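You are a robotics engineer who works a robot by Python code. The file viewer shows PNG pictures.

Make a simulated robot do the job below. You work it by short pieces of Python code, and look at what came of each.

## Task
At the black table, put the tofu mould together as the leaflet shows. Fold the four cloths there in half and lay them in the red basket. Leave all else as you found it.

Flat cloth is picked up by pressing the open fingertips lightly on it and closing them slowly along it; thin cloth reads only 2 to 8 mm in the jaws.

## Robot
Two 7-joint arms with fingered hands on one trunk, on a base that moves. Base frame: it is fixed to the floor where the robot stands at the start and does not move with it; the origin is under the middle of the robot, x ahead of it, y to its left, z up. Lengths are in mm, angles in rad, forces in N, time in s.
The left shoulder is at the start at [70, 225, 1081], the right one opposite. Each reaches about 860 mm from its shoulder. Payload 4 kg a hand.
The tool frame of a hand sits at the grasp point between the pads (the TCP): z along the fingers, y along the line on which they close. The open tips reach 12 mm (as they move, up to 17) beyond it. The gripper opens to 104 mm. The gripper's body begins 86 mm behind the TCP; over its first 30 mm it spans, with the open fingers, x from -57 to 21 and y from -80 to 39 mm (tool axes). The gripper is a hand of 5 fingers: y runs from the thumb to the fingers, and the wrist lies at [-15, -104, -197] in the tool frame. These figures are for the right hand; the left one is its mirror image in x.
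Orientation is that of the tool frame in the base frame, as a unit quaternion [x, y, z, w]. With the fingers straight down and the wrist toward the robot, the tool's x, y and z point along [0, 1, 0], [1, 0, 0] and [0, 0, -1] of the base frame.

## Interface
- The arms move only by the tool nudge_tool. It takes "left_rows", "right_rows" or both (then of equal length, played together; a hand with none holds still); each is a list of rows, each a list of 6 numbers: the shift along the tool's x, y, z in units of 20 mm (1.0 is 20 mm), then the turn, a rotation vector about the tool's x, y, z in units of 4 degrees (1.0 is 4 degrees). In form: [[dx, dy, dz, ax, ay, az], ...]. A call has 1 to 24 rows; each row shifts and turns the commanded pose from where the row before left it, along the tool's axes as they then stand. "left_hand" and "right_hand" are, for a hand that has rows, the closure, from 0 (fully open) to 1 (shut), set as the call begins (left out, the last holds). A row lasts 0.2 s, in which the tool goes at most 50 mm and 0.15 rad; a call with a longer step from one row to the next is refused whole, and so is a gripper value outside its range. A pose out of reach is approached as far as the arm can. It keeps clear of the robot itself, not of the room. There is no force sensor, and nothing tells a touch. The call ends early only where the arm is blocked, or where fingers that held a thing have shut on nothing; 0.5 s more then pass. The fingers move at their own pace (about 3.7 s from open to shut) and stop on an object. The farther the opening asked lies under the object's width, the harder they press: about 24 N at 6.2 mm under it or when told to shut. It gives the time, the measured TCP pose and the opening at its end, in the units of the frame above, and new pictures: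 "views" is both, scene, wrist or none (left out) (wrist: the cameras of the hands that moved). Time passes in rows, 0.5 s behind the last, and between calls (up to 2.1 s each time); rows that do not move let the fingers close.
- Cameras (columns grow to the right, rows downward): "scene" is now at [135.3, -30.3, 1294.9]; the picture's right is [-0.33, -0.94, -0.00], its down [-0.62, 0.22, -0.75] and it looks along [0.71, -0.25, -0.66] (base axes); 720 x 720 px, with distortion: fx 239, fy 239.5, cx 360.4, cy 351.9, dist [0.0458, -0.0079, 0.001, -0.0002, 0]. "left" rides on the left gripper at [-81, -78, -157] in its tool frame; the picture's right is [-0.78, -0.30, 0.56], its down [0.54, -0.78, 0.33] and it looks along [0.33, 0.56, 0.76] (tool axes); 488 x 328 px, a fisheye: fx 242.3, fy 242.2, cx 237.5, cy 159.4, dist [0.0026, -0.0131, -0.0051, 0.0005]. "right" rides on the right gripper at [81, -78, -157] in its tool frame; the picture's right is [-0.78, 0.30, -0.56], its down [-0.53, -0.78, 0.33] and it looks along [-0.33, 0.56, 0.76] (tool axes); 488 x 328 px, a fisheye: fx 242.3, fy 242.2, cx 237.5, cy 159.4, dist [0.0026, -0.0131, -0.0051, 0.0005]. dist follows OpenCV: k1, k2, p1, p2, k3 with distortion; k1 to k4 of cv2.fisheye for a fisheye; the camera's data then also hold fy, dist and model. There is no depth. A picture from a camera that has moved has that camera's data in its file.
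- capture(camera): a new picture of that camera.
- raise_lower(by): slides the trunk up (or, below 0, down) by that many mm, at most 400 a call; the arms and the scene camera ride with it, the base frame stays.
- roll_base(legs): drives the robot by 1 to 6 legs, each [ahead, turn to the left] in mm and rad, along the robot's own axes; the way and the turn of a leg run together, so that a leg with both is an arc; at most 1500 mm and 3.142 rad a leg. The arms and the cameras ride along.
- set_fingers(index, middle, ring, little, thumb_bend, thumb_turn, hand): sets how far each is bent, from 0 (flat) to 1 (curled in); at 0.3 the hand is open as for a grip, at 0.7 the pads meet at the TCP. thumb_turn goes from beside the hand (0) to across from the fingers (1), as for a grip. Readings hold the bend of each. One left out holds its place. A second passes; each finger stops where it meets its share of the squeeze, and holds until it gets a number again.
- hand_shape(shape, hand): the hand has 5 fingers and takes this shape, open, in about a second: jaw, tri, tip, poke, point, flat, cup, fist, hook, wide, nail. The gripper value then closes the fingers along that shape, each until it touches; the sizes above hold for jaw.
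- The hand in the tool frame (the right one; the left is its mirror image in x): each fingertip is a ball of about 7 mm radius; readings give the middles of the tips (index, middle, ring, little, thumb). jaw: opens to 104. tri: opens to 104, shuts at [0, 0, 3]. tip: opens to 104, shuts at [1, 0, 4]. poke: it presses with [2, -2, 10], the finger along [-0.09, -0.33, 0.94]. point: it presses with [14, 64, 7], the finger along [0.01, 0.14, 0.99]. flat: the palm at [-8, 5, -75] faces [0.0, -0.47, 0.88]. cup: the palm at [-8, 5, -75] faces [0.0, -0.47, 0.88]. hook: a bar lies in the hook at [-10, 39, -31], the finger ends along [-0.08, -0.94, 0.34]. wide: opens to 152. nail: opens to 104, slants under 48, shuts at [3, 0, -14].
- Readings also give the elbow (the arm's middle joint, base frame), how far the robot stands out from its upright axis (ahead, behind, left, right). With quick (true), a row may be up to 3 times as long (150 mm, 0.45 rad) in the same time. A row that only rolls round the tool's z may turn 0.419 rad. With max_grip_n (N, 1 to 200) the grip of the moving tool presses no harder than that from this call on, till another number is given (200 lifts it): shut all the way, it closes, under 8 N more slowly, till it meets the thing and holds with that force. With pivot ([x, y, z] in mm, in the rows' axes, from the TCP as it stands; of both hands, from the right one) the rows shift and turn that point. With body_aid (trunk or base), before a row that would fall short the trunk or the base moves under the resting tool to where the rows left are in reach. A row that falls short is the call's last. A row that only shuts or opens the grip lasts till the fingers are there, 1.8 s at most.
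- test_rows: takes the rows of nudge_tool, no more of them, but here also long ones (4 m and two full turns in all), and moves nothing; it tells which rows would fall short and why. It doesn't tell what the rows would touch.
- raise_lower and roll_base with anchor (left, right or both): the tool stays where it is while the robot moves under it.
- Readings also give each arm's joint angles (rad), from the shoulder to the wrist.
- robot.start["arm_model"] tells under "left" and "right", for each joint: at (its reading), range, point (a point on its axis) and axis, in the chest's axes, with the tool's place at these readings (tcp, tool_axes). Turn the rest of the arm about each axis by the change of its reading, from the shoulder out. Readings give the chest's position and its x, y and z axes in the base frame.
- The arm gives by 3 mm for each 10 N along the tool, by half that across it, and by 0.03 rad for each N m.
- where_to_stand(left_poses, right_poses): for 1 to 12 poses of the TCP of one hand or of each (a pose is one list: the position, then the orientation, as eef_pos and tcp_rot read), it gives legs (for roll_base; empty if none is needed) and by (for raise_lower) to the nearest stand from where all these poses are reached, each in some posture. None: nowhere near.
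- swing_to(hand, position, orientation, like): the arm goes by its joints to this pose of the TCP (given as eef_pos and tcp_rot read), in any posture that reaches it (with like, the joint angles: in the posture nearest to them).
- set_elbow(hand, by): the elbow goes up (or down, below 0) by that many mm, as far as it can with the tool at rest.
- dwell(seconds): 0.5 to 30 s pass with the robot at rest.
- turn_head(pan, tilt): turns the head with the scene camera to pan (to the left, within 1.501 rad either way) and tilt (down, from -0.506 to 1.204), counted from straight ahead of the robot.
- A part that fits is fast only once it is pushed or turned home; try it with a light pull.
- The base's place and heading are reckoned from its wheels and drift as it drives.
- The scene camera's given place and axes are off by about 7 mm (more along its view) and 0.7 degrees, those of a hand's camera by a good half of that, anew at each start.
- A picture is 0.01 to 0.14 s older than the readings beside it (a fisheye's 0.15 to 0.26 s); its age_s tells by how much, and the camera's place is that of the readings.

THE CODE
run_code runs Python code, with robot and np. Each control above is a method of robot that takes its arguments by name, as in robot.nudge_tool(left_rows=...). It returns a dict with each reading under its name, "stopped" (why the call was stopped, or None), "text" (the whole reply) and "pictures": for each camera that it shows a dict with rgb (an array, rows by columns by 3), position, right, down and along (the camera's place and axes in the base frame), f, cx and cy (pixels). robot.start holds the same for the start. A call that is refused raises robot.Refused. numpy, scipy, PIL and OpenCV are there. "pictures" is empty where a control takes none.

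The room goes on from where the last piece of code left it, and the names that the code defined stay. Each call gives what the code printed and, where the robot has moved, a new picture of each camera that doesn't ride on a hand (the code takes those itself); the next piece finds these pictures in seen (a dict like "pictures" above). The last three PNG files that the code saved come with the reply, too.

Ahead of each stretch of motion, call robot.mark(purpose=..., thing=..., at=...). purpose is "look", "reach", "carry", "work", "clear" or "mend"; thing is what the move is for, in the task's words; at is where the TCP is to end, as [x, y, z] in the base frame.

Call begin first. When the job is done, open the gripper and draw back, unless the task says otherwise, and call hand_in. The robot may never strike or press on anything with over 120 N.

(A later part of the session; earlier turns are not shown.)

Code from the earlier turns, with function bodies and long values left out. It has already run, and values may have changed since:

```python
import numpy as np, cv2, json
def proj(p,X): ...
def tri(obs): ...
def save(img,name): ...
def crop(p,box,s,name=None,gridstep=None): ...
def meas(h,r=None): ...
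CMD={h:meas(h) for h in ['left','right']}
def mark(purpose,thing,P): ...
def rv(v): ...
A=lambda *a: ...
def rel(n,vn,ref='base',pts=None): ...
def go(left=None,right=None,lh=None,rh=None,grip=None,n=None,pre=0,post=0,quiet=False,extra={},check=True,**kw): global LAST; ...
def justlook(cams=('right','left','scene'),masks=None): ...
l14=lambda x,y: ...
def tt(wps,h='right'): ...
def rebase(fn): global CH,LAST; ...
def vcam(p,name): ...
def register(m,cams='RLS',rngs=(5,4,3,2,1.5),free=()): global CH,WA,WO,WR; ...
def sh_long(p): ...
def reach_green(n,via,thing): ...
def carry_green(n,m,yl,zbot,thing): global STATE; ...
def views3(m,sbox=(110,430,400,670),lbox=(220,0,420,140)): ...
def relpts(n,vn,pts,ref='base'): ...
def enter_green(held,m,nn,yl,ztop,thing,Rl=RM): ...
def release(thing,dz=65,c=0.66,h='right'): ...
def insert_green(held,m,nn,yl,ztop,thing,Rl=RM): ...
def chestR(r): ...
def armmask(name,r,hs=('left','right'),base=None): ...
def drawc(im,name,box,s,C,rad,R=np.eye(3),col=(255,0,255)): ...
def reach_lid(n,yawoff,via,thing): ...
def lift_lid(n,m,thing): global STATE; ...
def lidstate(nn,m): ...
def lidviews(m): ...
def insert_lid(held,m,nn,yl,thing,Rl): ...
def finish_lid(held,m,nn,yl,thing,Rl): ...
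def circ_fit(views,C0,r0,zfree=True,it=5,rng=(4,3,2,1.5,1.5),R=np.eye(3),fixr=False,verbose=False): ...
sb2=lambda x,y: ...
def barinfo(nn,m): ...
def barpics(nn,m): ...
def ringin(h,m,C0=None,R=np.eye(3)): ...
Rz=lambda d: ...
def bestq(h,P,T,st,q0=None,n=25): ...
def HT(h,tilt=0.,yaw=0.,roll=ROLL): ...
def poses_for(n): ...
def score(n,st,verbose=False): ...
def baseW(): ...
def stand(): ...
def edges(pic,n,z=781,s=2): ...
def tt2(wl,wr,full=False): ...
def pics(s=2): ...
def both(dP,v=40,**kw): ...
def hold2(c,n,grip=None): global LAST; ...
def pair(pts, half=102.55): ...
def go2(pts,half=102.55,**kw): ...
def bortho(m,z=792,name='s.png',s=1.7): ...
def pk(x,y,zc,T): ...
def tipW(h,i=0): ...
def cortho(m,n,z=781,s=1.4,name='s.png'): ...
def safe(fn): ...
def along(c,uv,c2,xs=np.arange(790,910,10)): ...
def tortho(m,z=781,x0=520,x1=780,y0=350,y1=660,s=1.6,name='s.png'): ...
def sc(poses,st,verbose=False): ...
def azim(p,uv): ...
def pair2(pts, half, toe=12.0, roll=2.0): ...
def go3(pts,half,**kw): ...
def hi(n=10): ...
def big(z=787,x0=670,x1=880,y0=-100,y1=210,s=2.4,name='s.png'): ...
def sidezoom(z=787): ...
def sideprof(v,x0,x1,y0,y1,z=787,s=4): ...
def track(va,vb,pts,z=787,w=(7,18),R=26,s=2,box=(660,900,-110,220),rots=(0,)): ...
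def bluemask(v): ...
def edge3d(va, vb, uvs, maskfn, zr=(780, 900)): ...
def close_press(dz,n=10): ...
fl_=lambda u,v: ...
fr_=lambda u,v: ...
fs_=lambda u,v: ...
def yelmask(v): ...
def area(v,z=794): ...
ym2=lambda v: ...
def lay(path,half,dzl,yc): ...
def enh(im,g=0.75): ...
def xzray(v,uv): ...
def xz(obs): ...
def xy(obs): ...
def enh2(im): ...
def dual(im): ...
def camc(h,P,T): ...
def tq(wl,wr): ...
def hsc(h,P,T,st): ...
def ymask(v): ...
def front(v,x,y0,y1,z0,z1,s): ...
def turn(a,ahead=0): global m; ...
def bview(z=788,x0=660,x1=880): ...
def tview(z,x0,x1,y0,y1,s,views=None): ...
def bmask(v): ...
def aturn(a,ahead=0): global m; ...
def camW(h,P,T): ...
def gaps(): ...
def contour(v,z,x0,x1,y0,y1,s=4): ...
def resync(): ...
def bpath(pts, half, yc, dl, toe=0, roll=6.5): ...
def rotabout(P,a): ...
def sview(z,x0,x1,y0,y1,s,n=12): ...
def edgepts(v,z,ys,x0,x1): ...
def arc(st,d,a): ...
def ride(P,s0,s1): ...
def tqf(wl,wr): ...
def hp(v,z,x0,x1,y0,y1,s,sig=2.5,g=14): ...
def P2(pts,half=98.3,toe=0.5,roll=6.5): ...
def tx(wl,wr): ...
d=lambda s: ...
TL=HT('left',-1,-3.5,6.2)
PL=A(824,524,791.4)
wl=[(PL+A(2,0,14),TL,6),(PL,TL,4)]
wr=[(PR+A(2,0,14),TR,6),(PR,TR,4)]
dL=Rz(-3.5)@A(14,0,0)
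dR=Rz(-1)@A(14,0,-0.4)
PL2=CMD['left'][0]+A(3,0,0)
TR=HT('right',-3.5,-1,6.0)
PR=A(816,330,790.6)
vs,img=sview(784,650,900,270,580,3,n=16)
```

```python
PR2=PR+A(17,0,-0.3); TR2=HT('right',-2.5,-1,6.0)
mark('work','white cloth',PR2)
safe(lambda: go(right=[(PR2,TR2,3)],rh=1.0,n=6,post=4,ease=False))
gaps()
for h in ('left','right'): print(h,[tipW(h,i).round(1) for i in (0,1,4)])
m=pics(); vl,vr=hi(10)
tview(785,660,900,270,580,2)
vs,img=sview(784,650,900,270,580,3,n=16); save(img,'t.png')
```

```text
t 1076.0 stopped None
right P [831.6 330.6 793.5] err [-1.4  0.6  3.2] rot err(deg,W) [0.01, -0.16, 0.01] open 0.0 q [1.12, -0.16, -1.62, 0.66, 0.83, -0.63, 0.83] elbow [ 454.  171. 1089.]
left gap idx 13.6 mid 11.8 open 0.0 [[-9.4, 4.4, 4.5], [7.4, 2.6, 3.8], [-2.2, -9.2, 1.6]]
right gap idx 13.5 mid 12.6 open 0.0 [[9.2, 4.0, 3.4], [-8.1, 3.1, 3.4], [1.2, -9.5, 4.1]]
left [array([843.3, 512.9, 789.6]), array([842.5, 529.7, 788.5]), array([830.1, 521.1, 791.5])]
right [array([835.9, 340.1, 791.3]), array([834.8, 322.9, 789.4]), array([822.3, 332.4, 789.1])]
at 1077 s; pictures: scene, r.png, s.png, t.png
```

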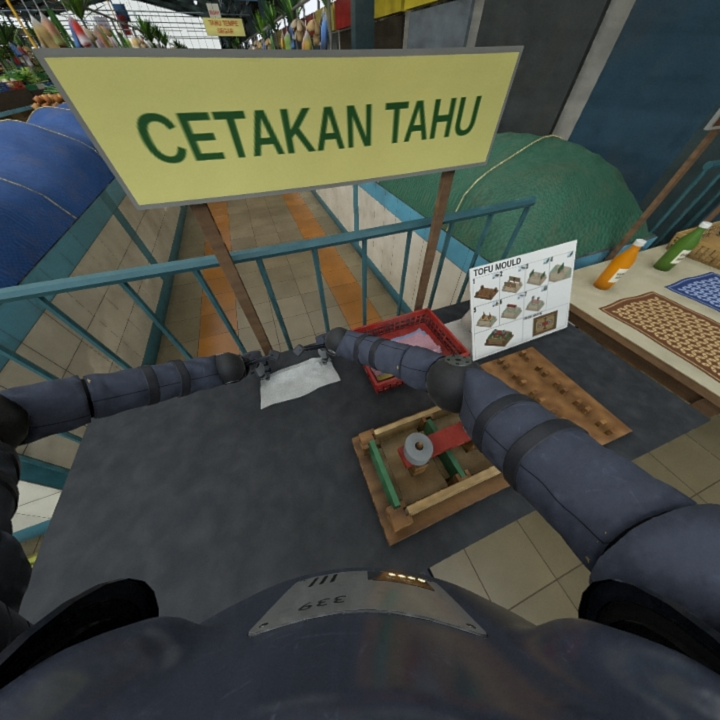

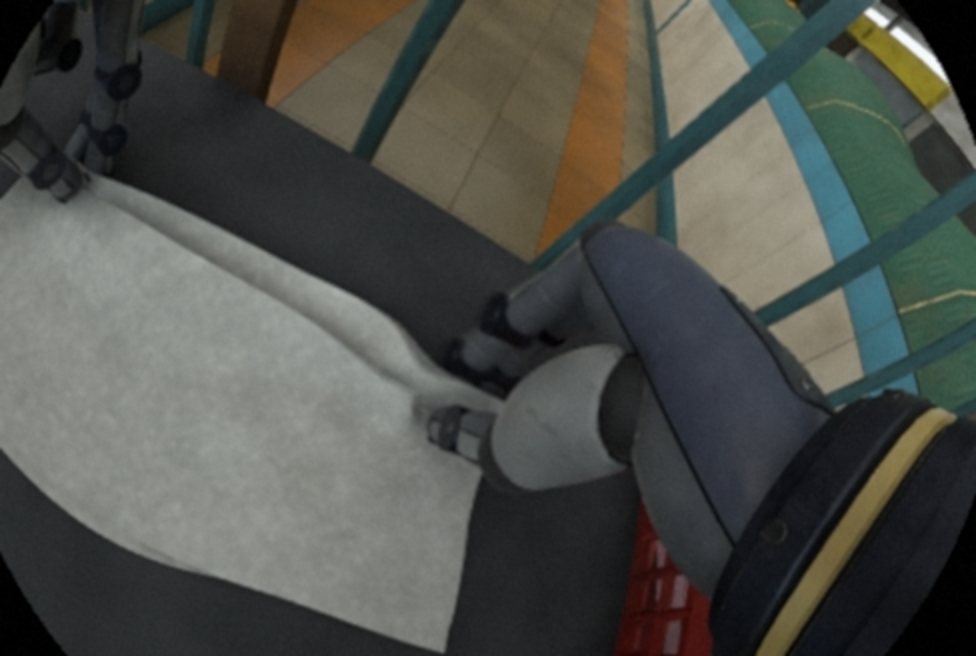

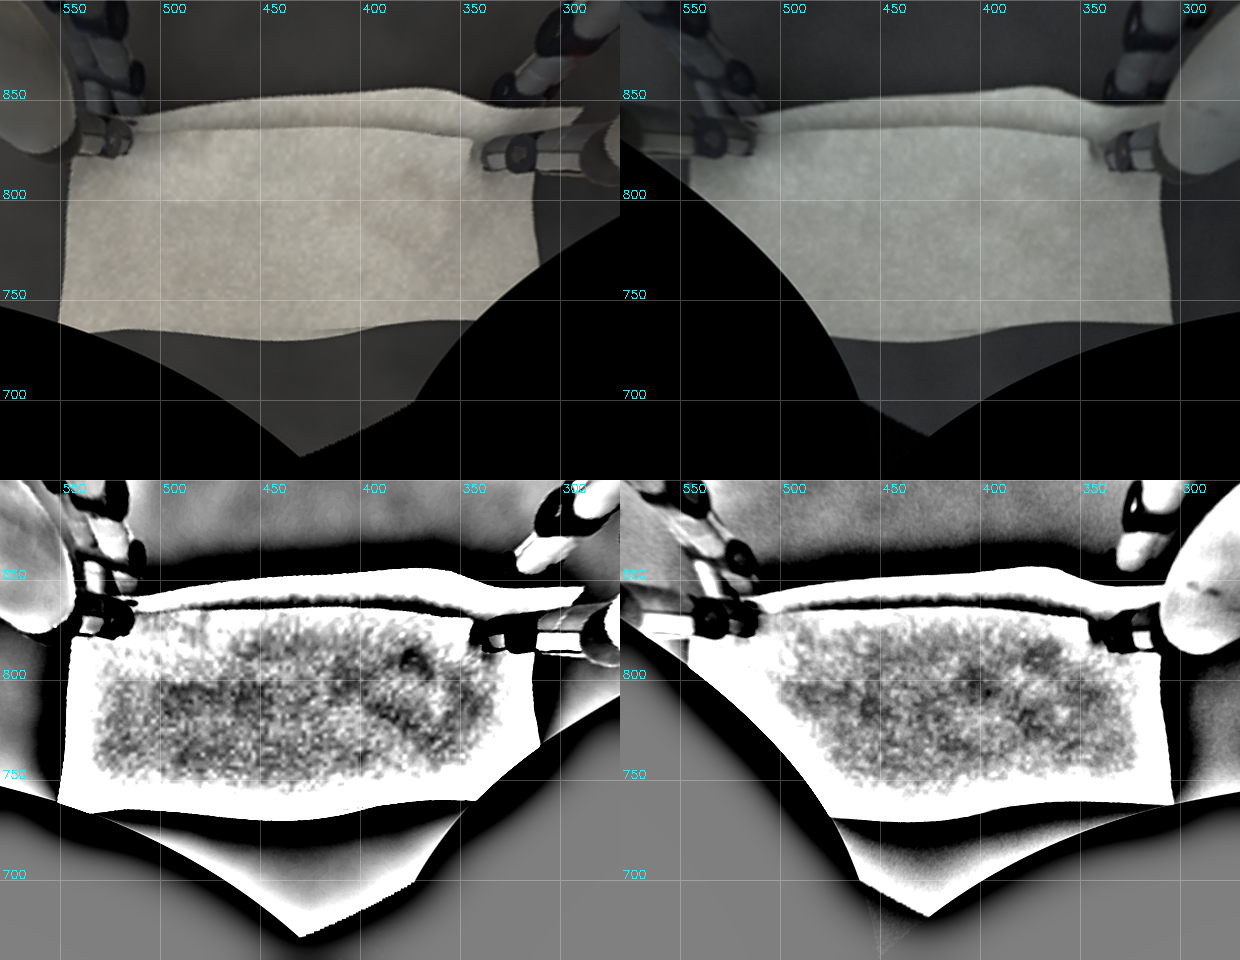

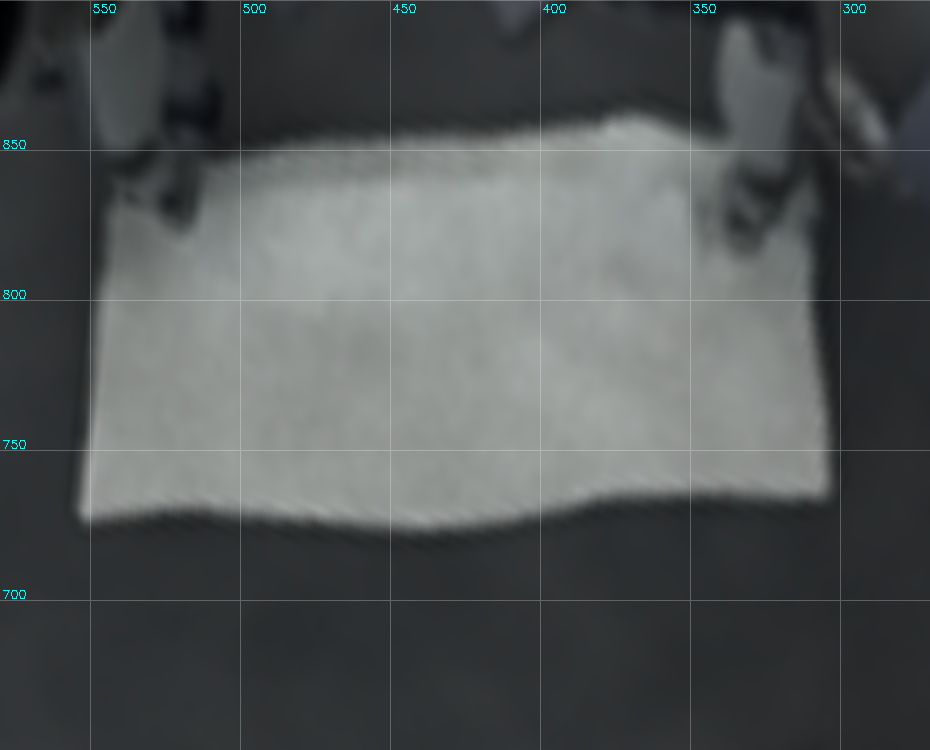

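```python
wl,wr=P2([(830,426.5,815,-4,-2.5,8),(808,424,865,-14,-3,15),(790,410,925,-30,-6,20),(785,350,972,-44,-12,24),(805,260,985,-47,-15,24)],half=96.3,toe=1.5)
t=tx(wl,wr); print(t[:200],[round(float(np.linalg.norm(camW('left',*a[:2])-camW('right',*b[:2]))),1) for a,b in zip(wl,wr)])
if 'every' in t:
    mark('carry','white cloth',wr[-1][0])
    go(left=wl,right=wr,post=1)
    gaps()
    m=pics(); vl,vr=hi(10)
```

```text
exact N=19 every row is in reach [71.9, 73.3, 75.1, 76.2, 76.3]
t 1081.3 stopped None
left P [828.7 353.  985.6] err [-1.2 -0.   0.6] rot err(deg,W) [-0.36, 0.05, 0.01] open 0.0 q [1.17, 0.77, -1.69, 1.9, -0.41, -1.18, 1.91] elbow [ 618.  746. 1132.]
right P [779.1 167.3 985.8] err [-1.   0.3  0.8] rot err(deg,W) [-0.25, 0.3, -0.04] open 0.0 q [1.04, 0.55, -1.48, 1.72, -0.42, -0.94, 1.71] elbow [ 336.  -27. 1087.]
left gap idx 12.4 mid 11.8 open 0.0 [[-8.6, 3.2, 4.4], [7.4, 2.6, 3.8], [-1.8, -9.2, 2.8]]
right gap idx 14.3 mid 13.8 open 0.0 [[5.7, 3.6, 4.0], [-8.1, 3.1, 3.4], [0.9, -10.7, 3.1]]
at 1082 s; pictures: scene, l.png, r.png
```

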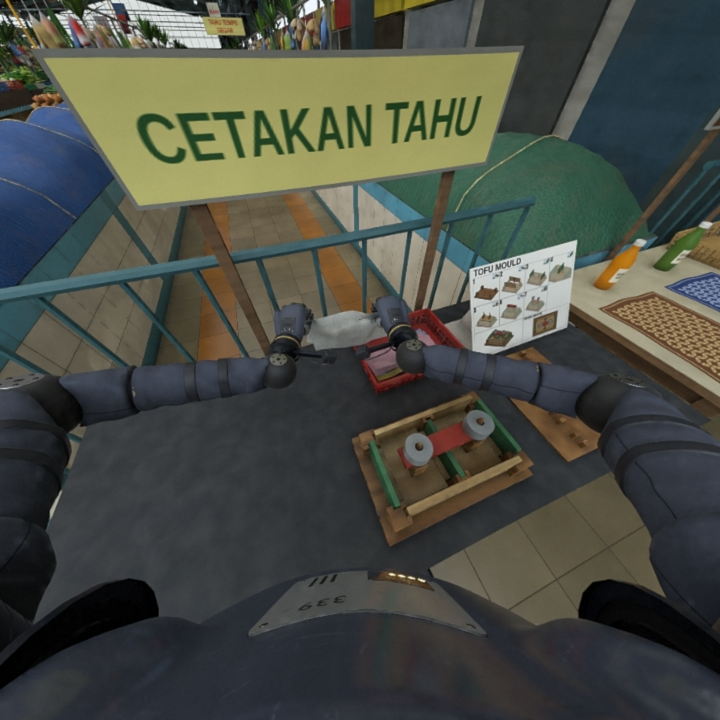

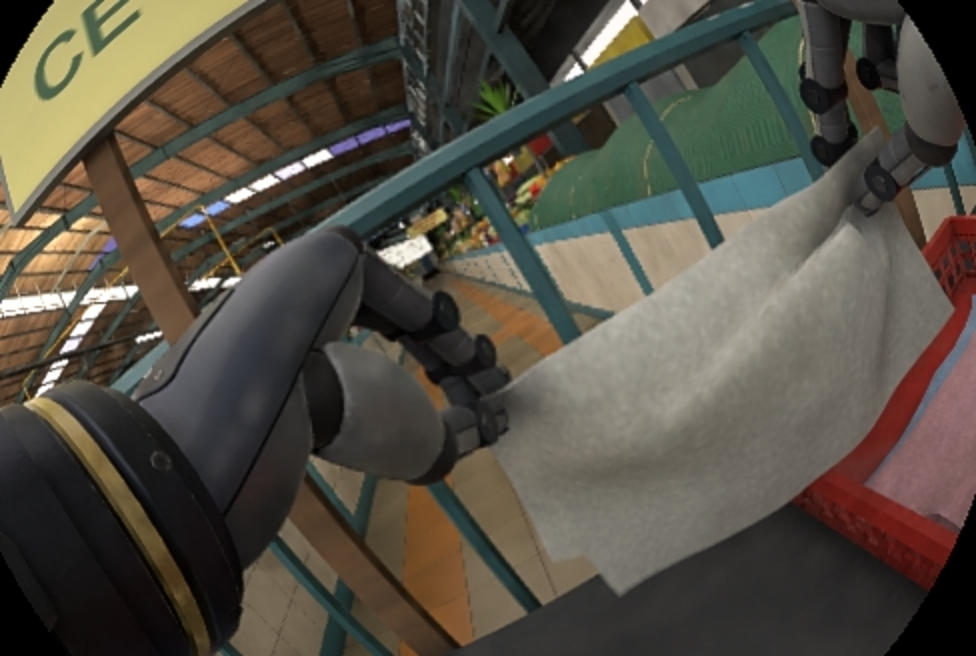

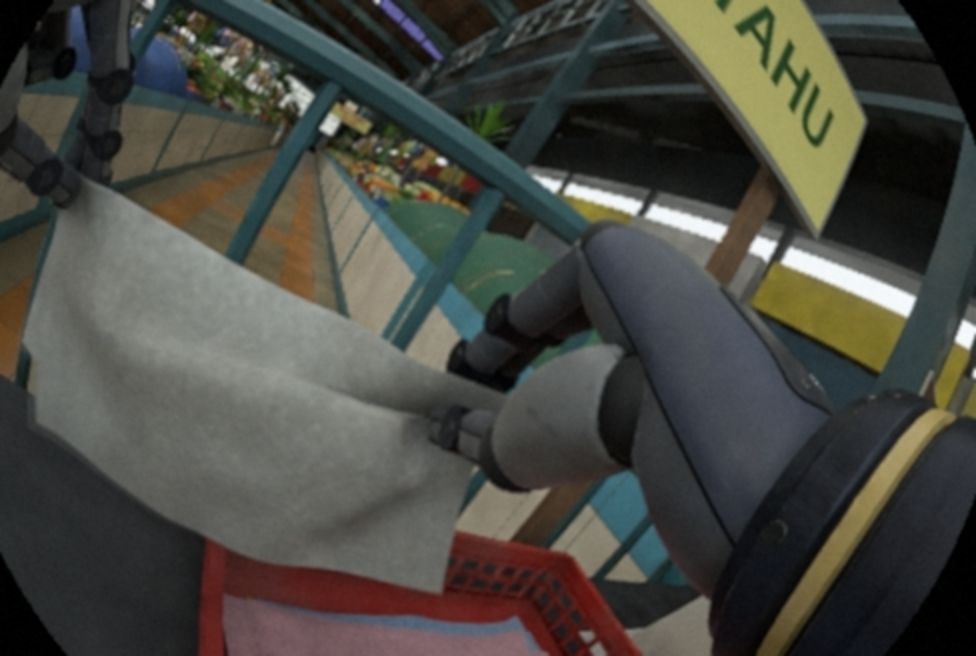

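```python
for nme,a,b,h in (('L1',(551,561),(23,345),'left'),('L2',(620,596),(36,424),'left'),('R',(953,310),(442,592),'right')):
    X,e=tri([(vl,np.array(a)/2-0.25),(vr,np.array(b)/2-0.25)]); dd=Rz(15)@(X-meas(h)[0]); print(nme,X.round(1),e,dd.round(1),np.linalg.norm(dd).round(1))
a=np.asarray(crop(vl,(220,170,380,320),5)); b=np.asarray(crop(vr,(0,90,160,240),5))
save(np.hstack([enh(a,0.6),enh(b,0.6)]),'t.png')
vs,img=sview(783,600,920,670,1000,2)
uv=proj(vs,A(805,260,930))[0]
x0,y0=int(uv[0])-55,int(uv[1])-35
save(crop(vs,(x0,y0,x0+110,y0+70),10),'u.png')
```

```text
L1 [873.3 371.4 860.6] [array([-0. , -0.1]), array([-0. ,  0.1])] [  38.3   29.3 -125. ] 134.0
L2 [861.5 348.7 817.8] [array([-0.6, -1.4]), array([-0.7,  1.3])] [  32.8    4.4 -167.8] 171.1
R [779.5 108.5 879.9] [array([-0.3, -0.5]), array([-0.2,  0.6])] [  15.6  -56.7 -105.9] 121.2
at 1082 s; pictures: t.png, u.png
```

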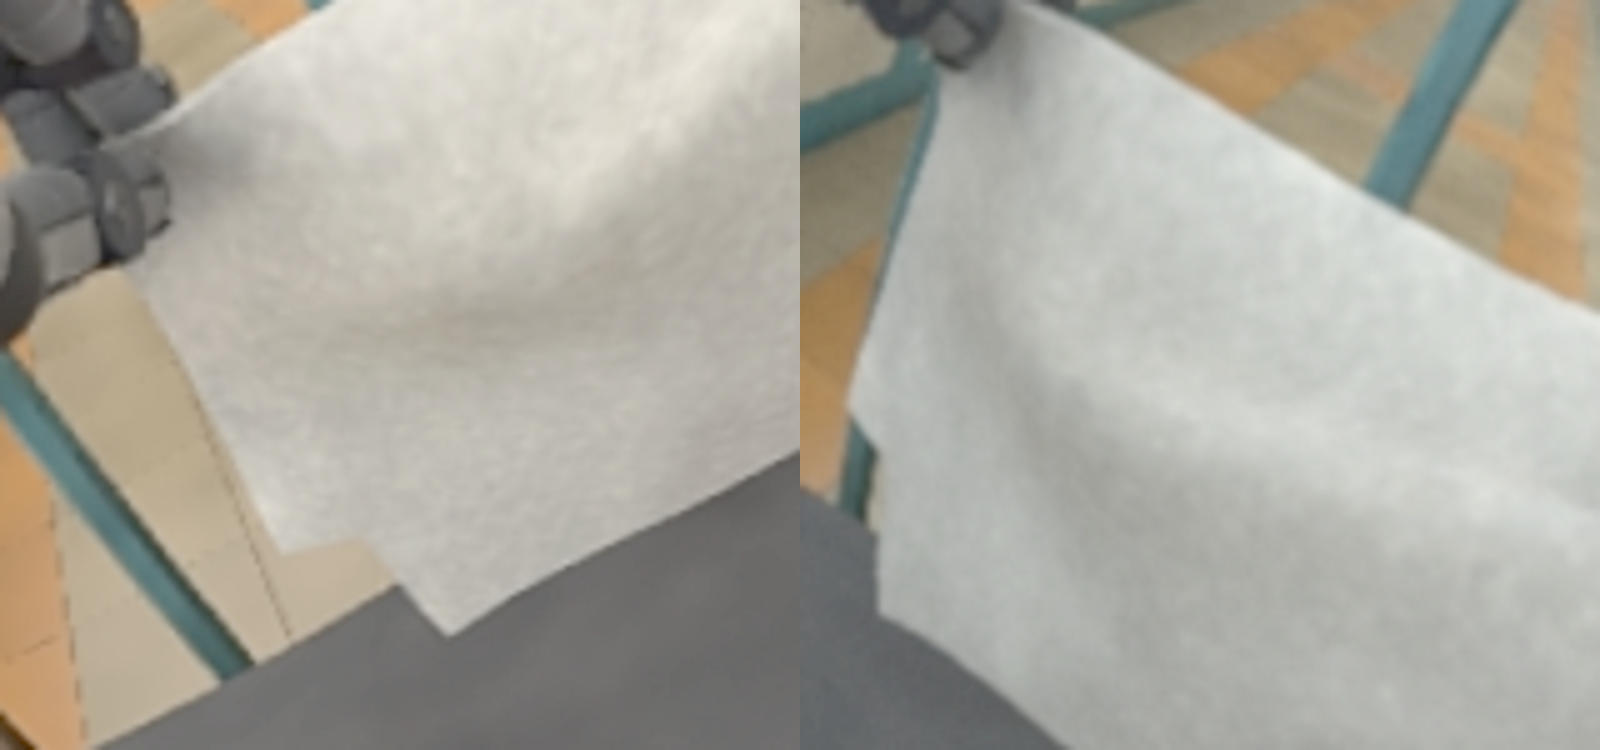

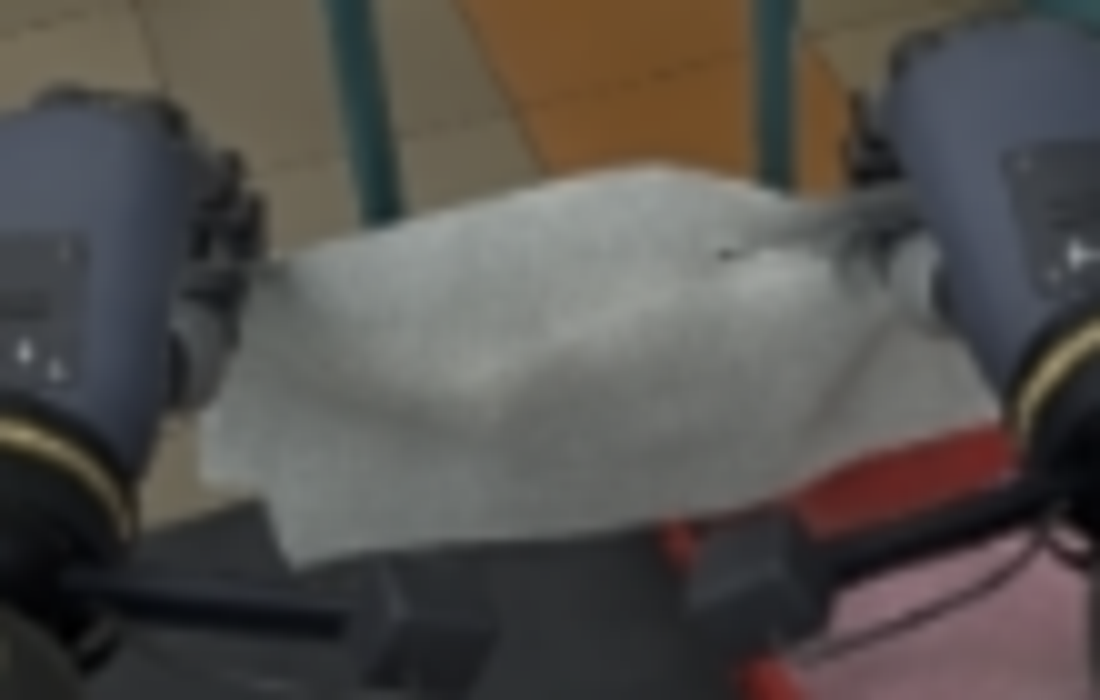

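```python
yw=-5; x0=690
d=lambda s:(x0+s*np.cos(np.radians(yw)),440+s*np.sin(np.radians(yw)))
pts=[(745,375,985,-41,-12,28),(700,435,965,-30,-7,20)]
wl,wr=P2(pts,half=96.3,toe=1.5); t=tx(wl,wr); print(t[:200])
lay_=[d(s)+(z,tl,yw,v) for s,z,tl,v in ((-3,935,-26,13),(12,903,-22,13),(42,868,-16,14),(85,834,-9,15),(116,811,-4,13),(138,799,-2,8))]
wl,wr=P2(pts+lay_,half=96.3,toe=1.5); t=tx(wl,wr); print(t[:200])
if 'every' in t:
    mark('mend','white cloth',wr[-1][0])
    go(left=wl,right=wr,post=1)
    gaps()
    m=pics(); vl,vr=hi(12)
    tview(785,650,890,270,580,2)
    vs,img=sview(784,640,890,270,580,3,n=16); save(img,'t.png')
```

```text
exact N=10 every row is in reach
N=29 every row is in reach
t 1089.0 stopped None
left P [834.1 523.1 798.9] err [-1.8 -0.8 -0.1] rot err(deg,W) [0.05, 0.07, -0.12] open 0.0 q [1.18, 0.96, -1.79, 1.6, 0.49, -0.73, 1.57] elbow [ 594.  803. 1150.]
right P [818.  332.4 799.8] err [-1.   0.4  0.8] rot err(deg,W) [0.1, -0.12, 0.24] open 0.0 q [1.09, -0.1, -1.54, 0.82, 0.68, -0.73, 0.94] elbow [ 446.  153. 1080.]
left gap idx 13.4 mid 11.7 open 0.0 [[-8.3, 4.3, 4.5], [7.4, 2.6, 3.8], [-1.4, -9.1, 2.1]]
right gap idx 14.3 mid 13.8 open 0.0 [[5.7, 3.6, 4.0], [-8.1, 3.1, 3.4], [0.9, -10.7, 3.1]]
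at 1089 s; pictures: scene, r.png, s.png, t.png
```

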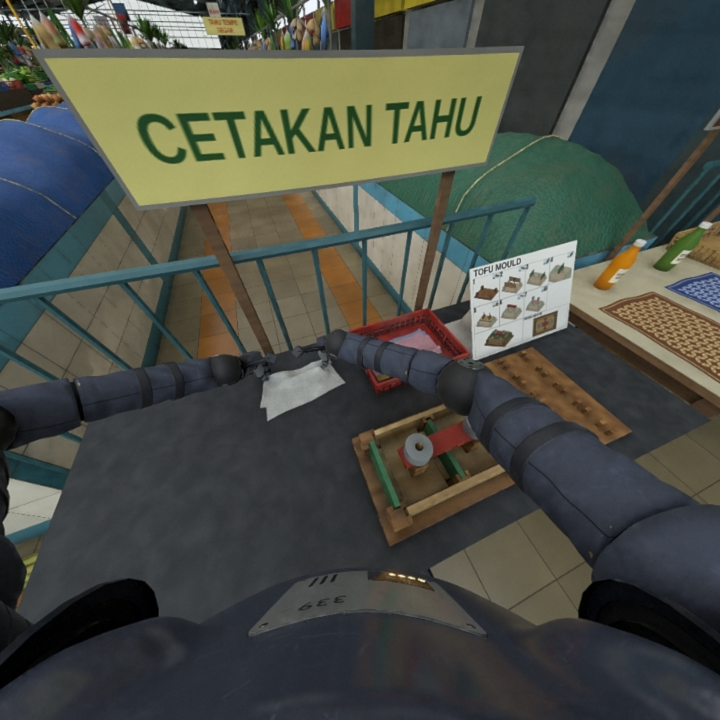

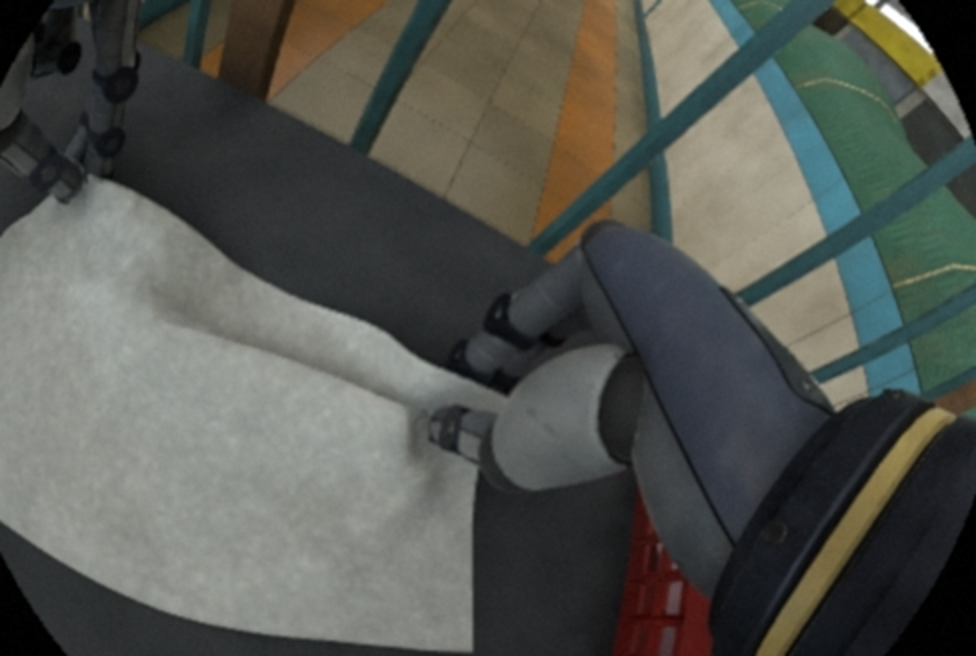

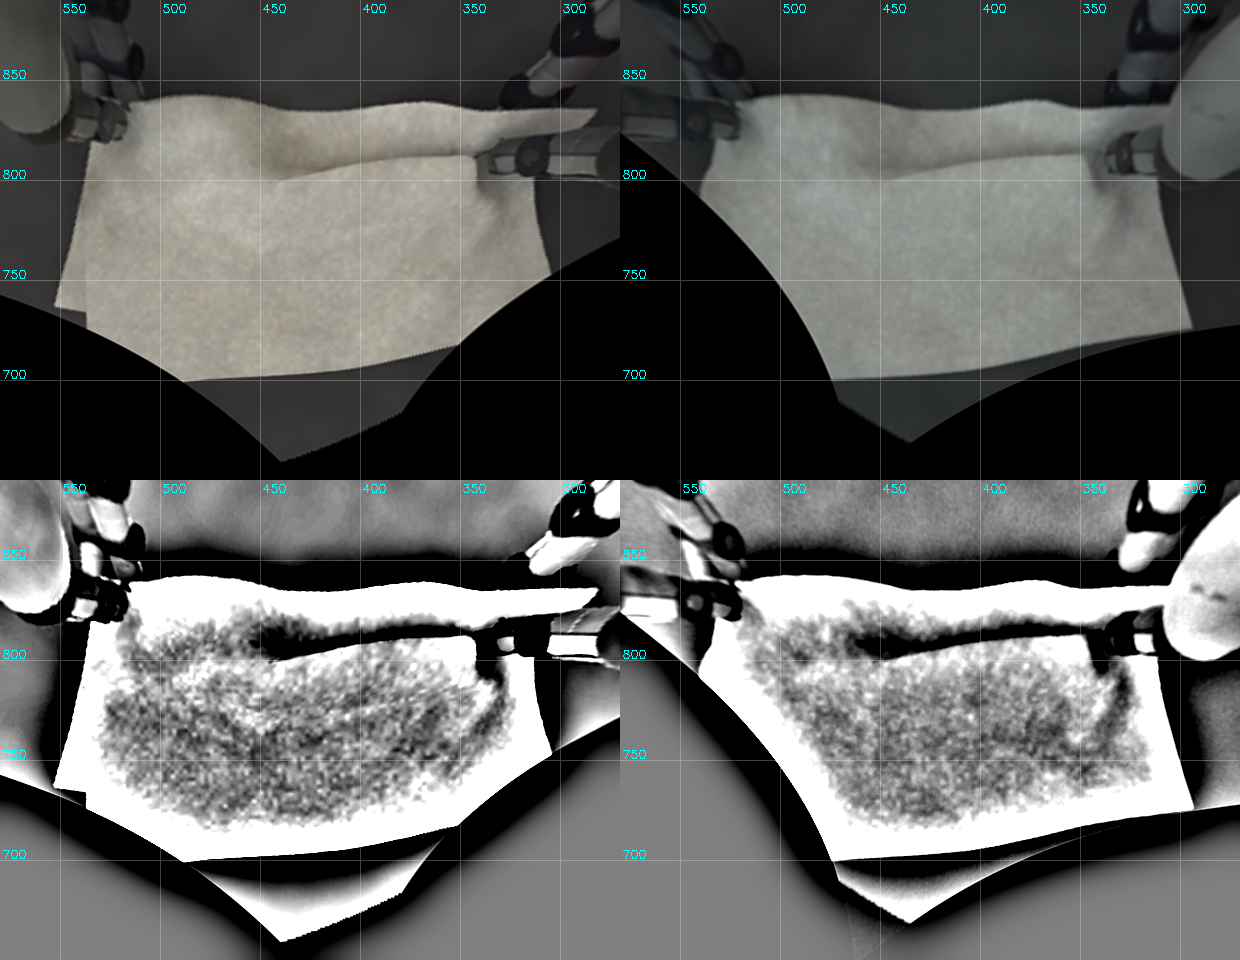

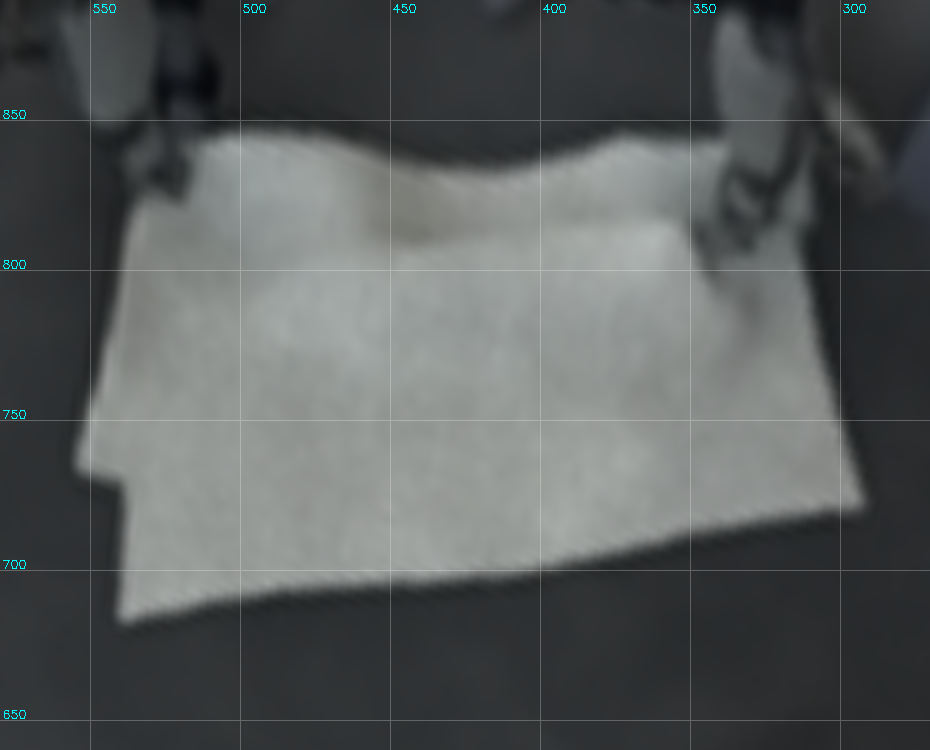

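```python
TL=HT('left',-2.3,-4,6.5); PL=A(813,518.5,790.4)
TR=HT('right',-9,-1,8); PR=CMD['right'][0]+A(0,0,1)
print(np.linalg.norm(camW('left',PL,TL)-camW('right',PR,TR)))
wl=[(CMD['left'][0]+A(2,0,3),CMD['left'][1],1.5),(A(828,521,816),TL,4),(A(814,519,814),TL,4),(PL+A(0,0,9),TL,5),(PL,TL,4)]
mark('mend','white cloth',PL)
go(left=wl,right=[(PR,TR,2)],lh=0.38,pre=1,post=1)
gaps()
for h in ('left',): print(h,[tipW(h,i).round(1) for i in (0,1,4)])
m=pics(); vl,vr=hi(10)
tview(785,660,900,270,580,2)
vs,img=sview(784,650,900,270,580,3,n=16); save(img,'t.png')
```

```text
70.03307611894296
t 1094.1 stopped None
left P [811.7 517.5 793.4] err [-1.3 -1.   3. ] rot err(deg,W) [-0.17, 0.23, -0.01] open 64.7 q [1.14, 0.97, -1.78, 1.68, 0.41, -0.81, 1.69] elbow [ 592.  804. 1143.]
right P [817.2 332.1 801.8] err [-1.9  0.   1.8] rot err(deg,W) [-0.15, 0.07, 0.07] open 0.0 q [1.05, -0.02, -1.54, 0.94, 0.5, -0.65, 1.05] elbow [ 434.  131. 1067.]
left gap idx 79.1 mid 80.1 open 64.7 [[-9.2, 39.1, 3.5], [8.0, 40.1, 3.2], [-0.2, -40.0, 3.4]]
right gap idx 14.3 mid 13.8 open 0.0 [[5.7, 3.6, 4.0], [-8.1, 3.1, 3.4], [0.9, -10.7, 3.1]]
left [array([850.1, 505.2, 792.4]), array([852.4, 522.2, 790.8]), array([771.9, 519.7, 788.6])]
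at 1094 s; pictures: scene, r.png, s.png, t.png
```

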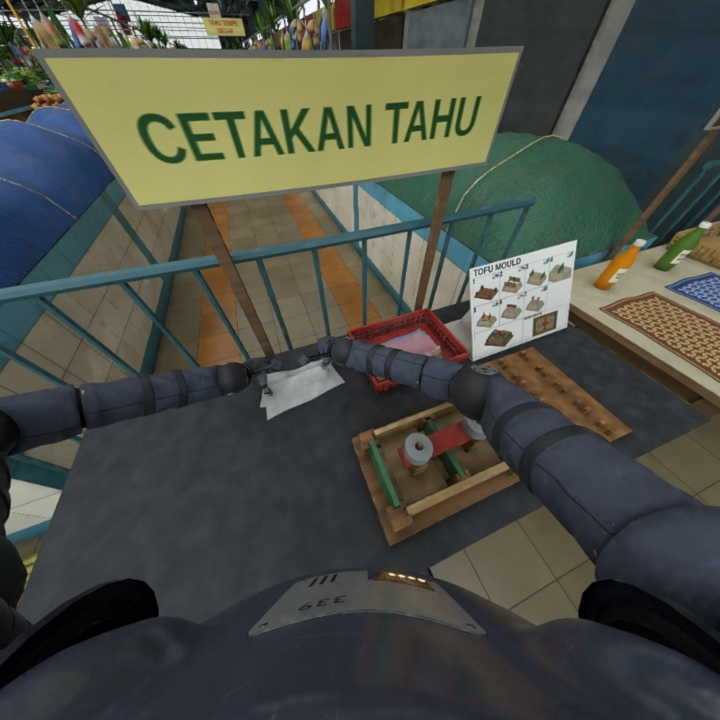

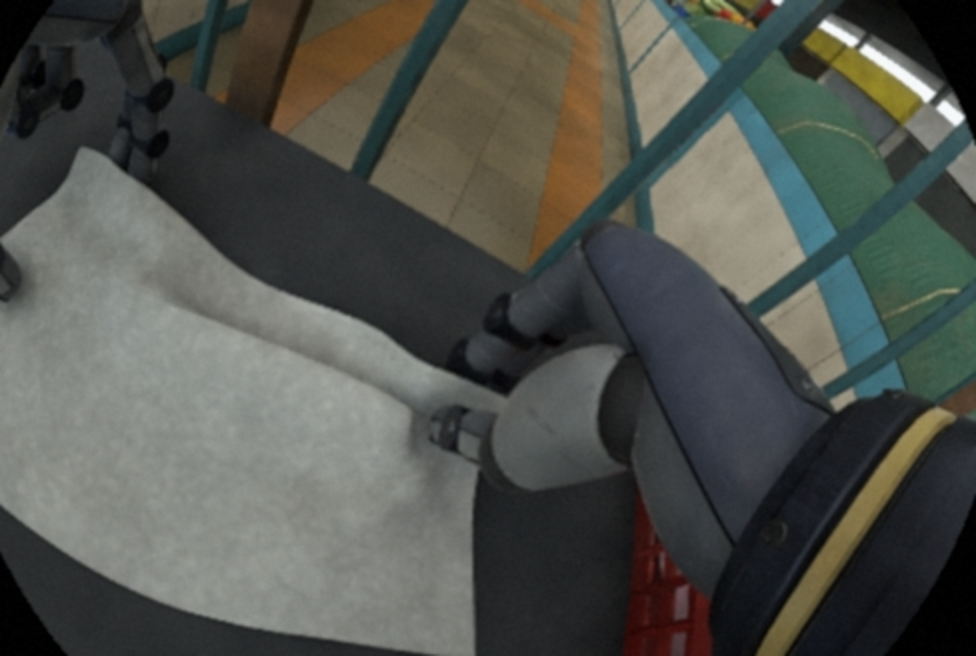

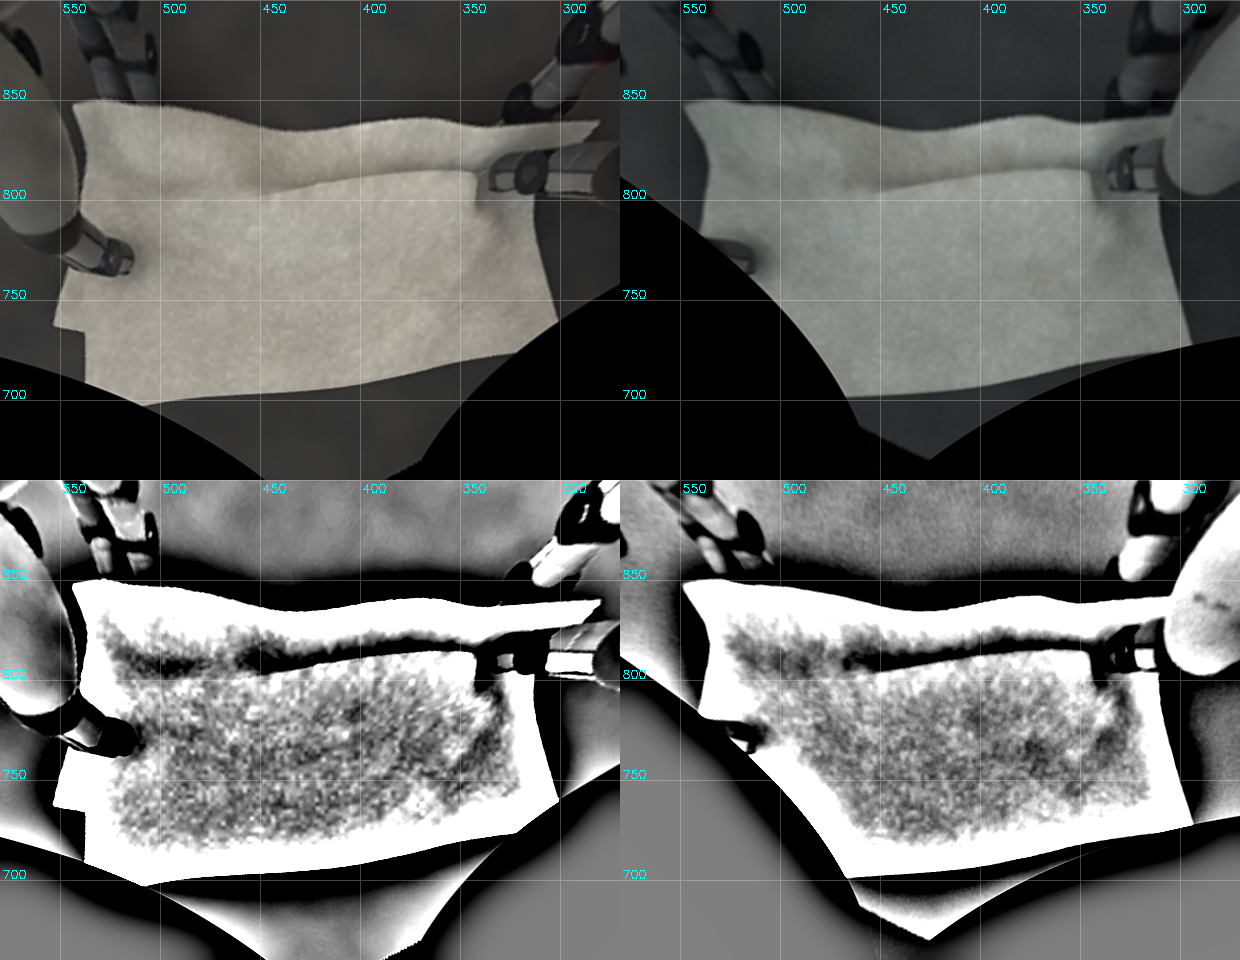

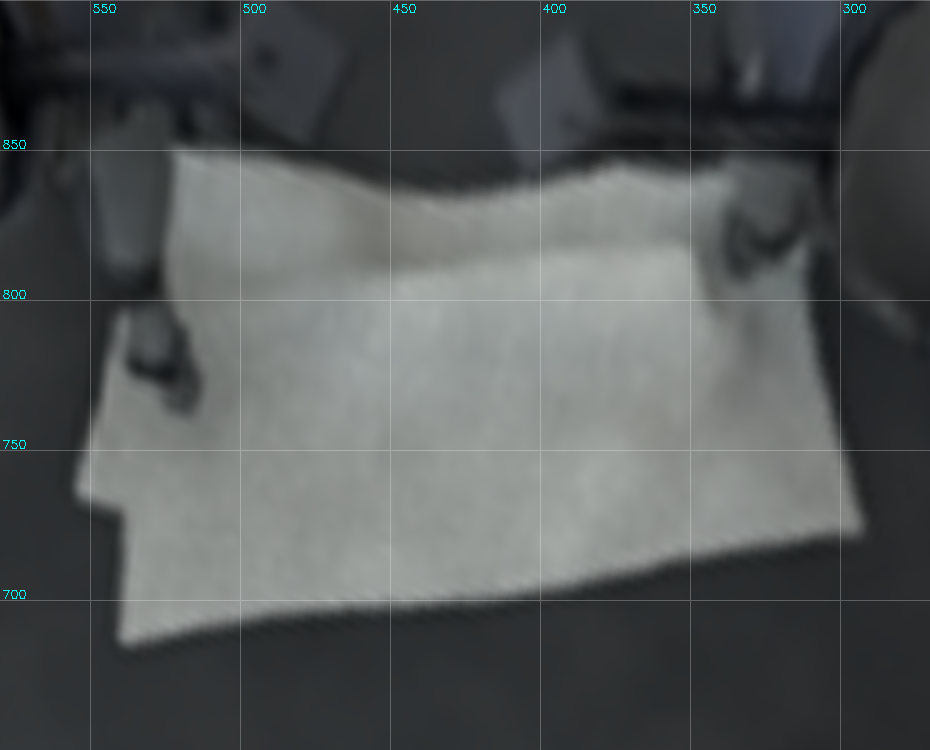

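```python
dL=Rz(-1)@A(13,0,0)
mark('mend','white cloth',PL+dL)
safe(lambda: go(left=[(PL+dL,TL,3)],lh=0.68,n=6,ease=False))
gaps()
for h in ('left',): print(h,[tipW(h,i).round(1) for i in (0,1,4)])
m=pics(); vl,vr=hi(10)
tview(785,660,900,270,580,2)
a=np.asarray(crop(vr,(0,40,120,160),7)); b=np.asarray(crop(vl,(180,140,300,260),7))
save(np.hstack([a,b]),'t.png')
```

```text
t 1095.8 stopped None
left P [824.8 517.  791.2] err [-1.2 -1.3  0.8] rot err(deg,W) [-0.21, 0.06, -0.08] open 17.4 q [1.15, 0.95, -1.78, 1.63, 0.43, -0.79, 1.66] elbow [ 594.  799. 1142.]
left gap idx 23.6 mid 24.5 open 17.4 [[-8.1, 11.1, 2.7], [8.8, 12.0, 1.3], [-0.6, -12.5, 1.5]]
right gap idx 14.3 mid 13.8 open 0.0 [[5.7, 3.6, 4.0], [-8.1, 3.1, 3.4], [0.9, -10.7, 3.1]]
left [array([835.3, 507.9, 789.9]), array([837.4, 524.7, 789.4]), array([812.3, 517.1, 789.3])]
at 1096 s; pictures: scene, r.png, s.png, t.png
```

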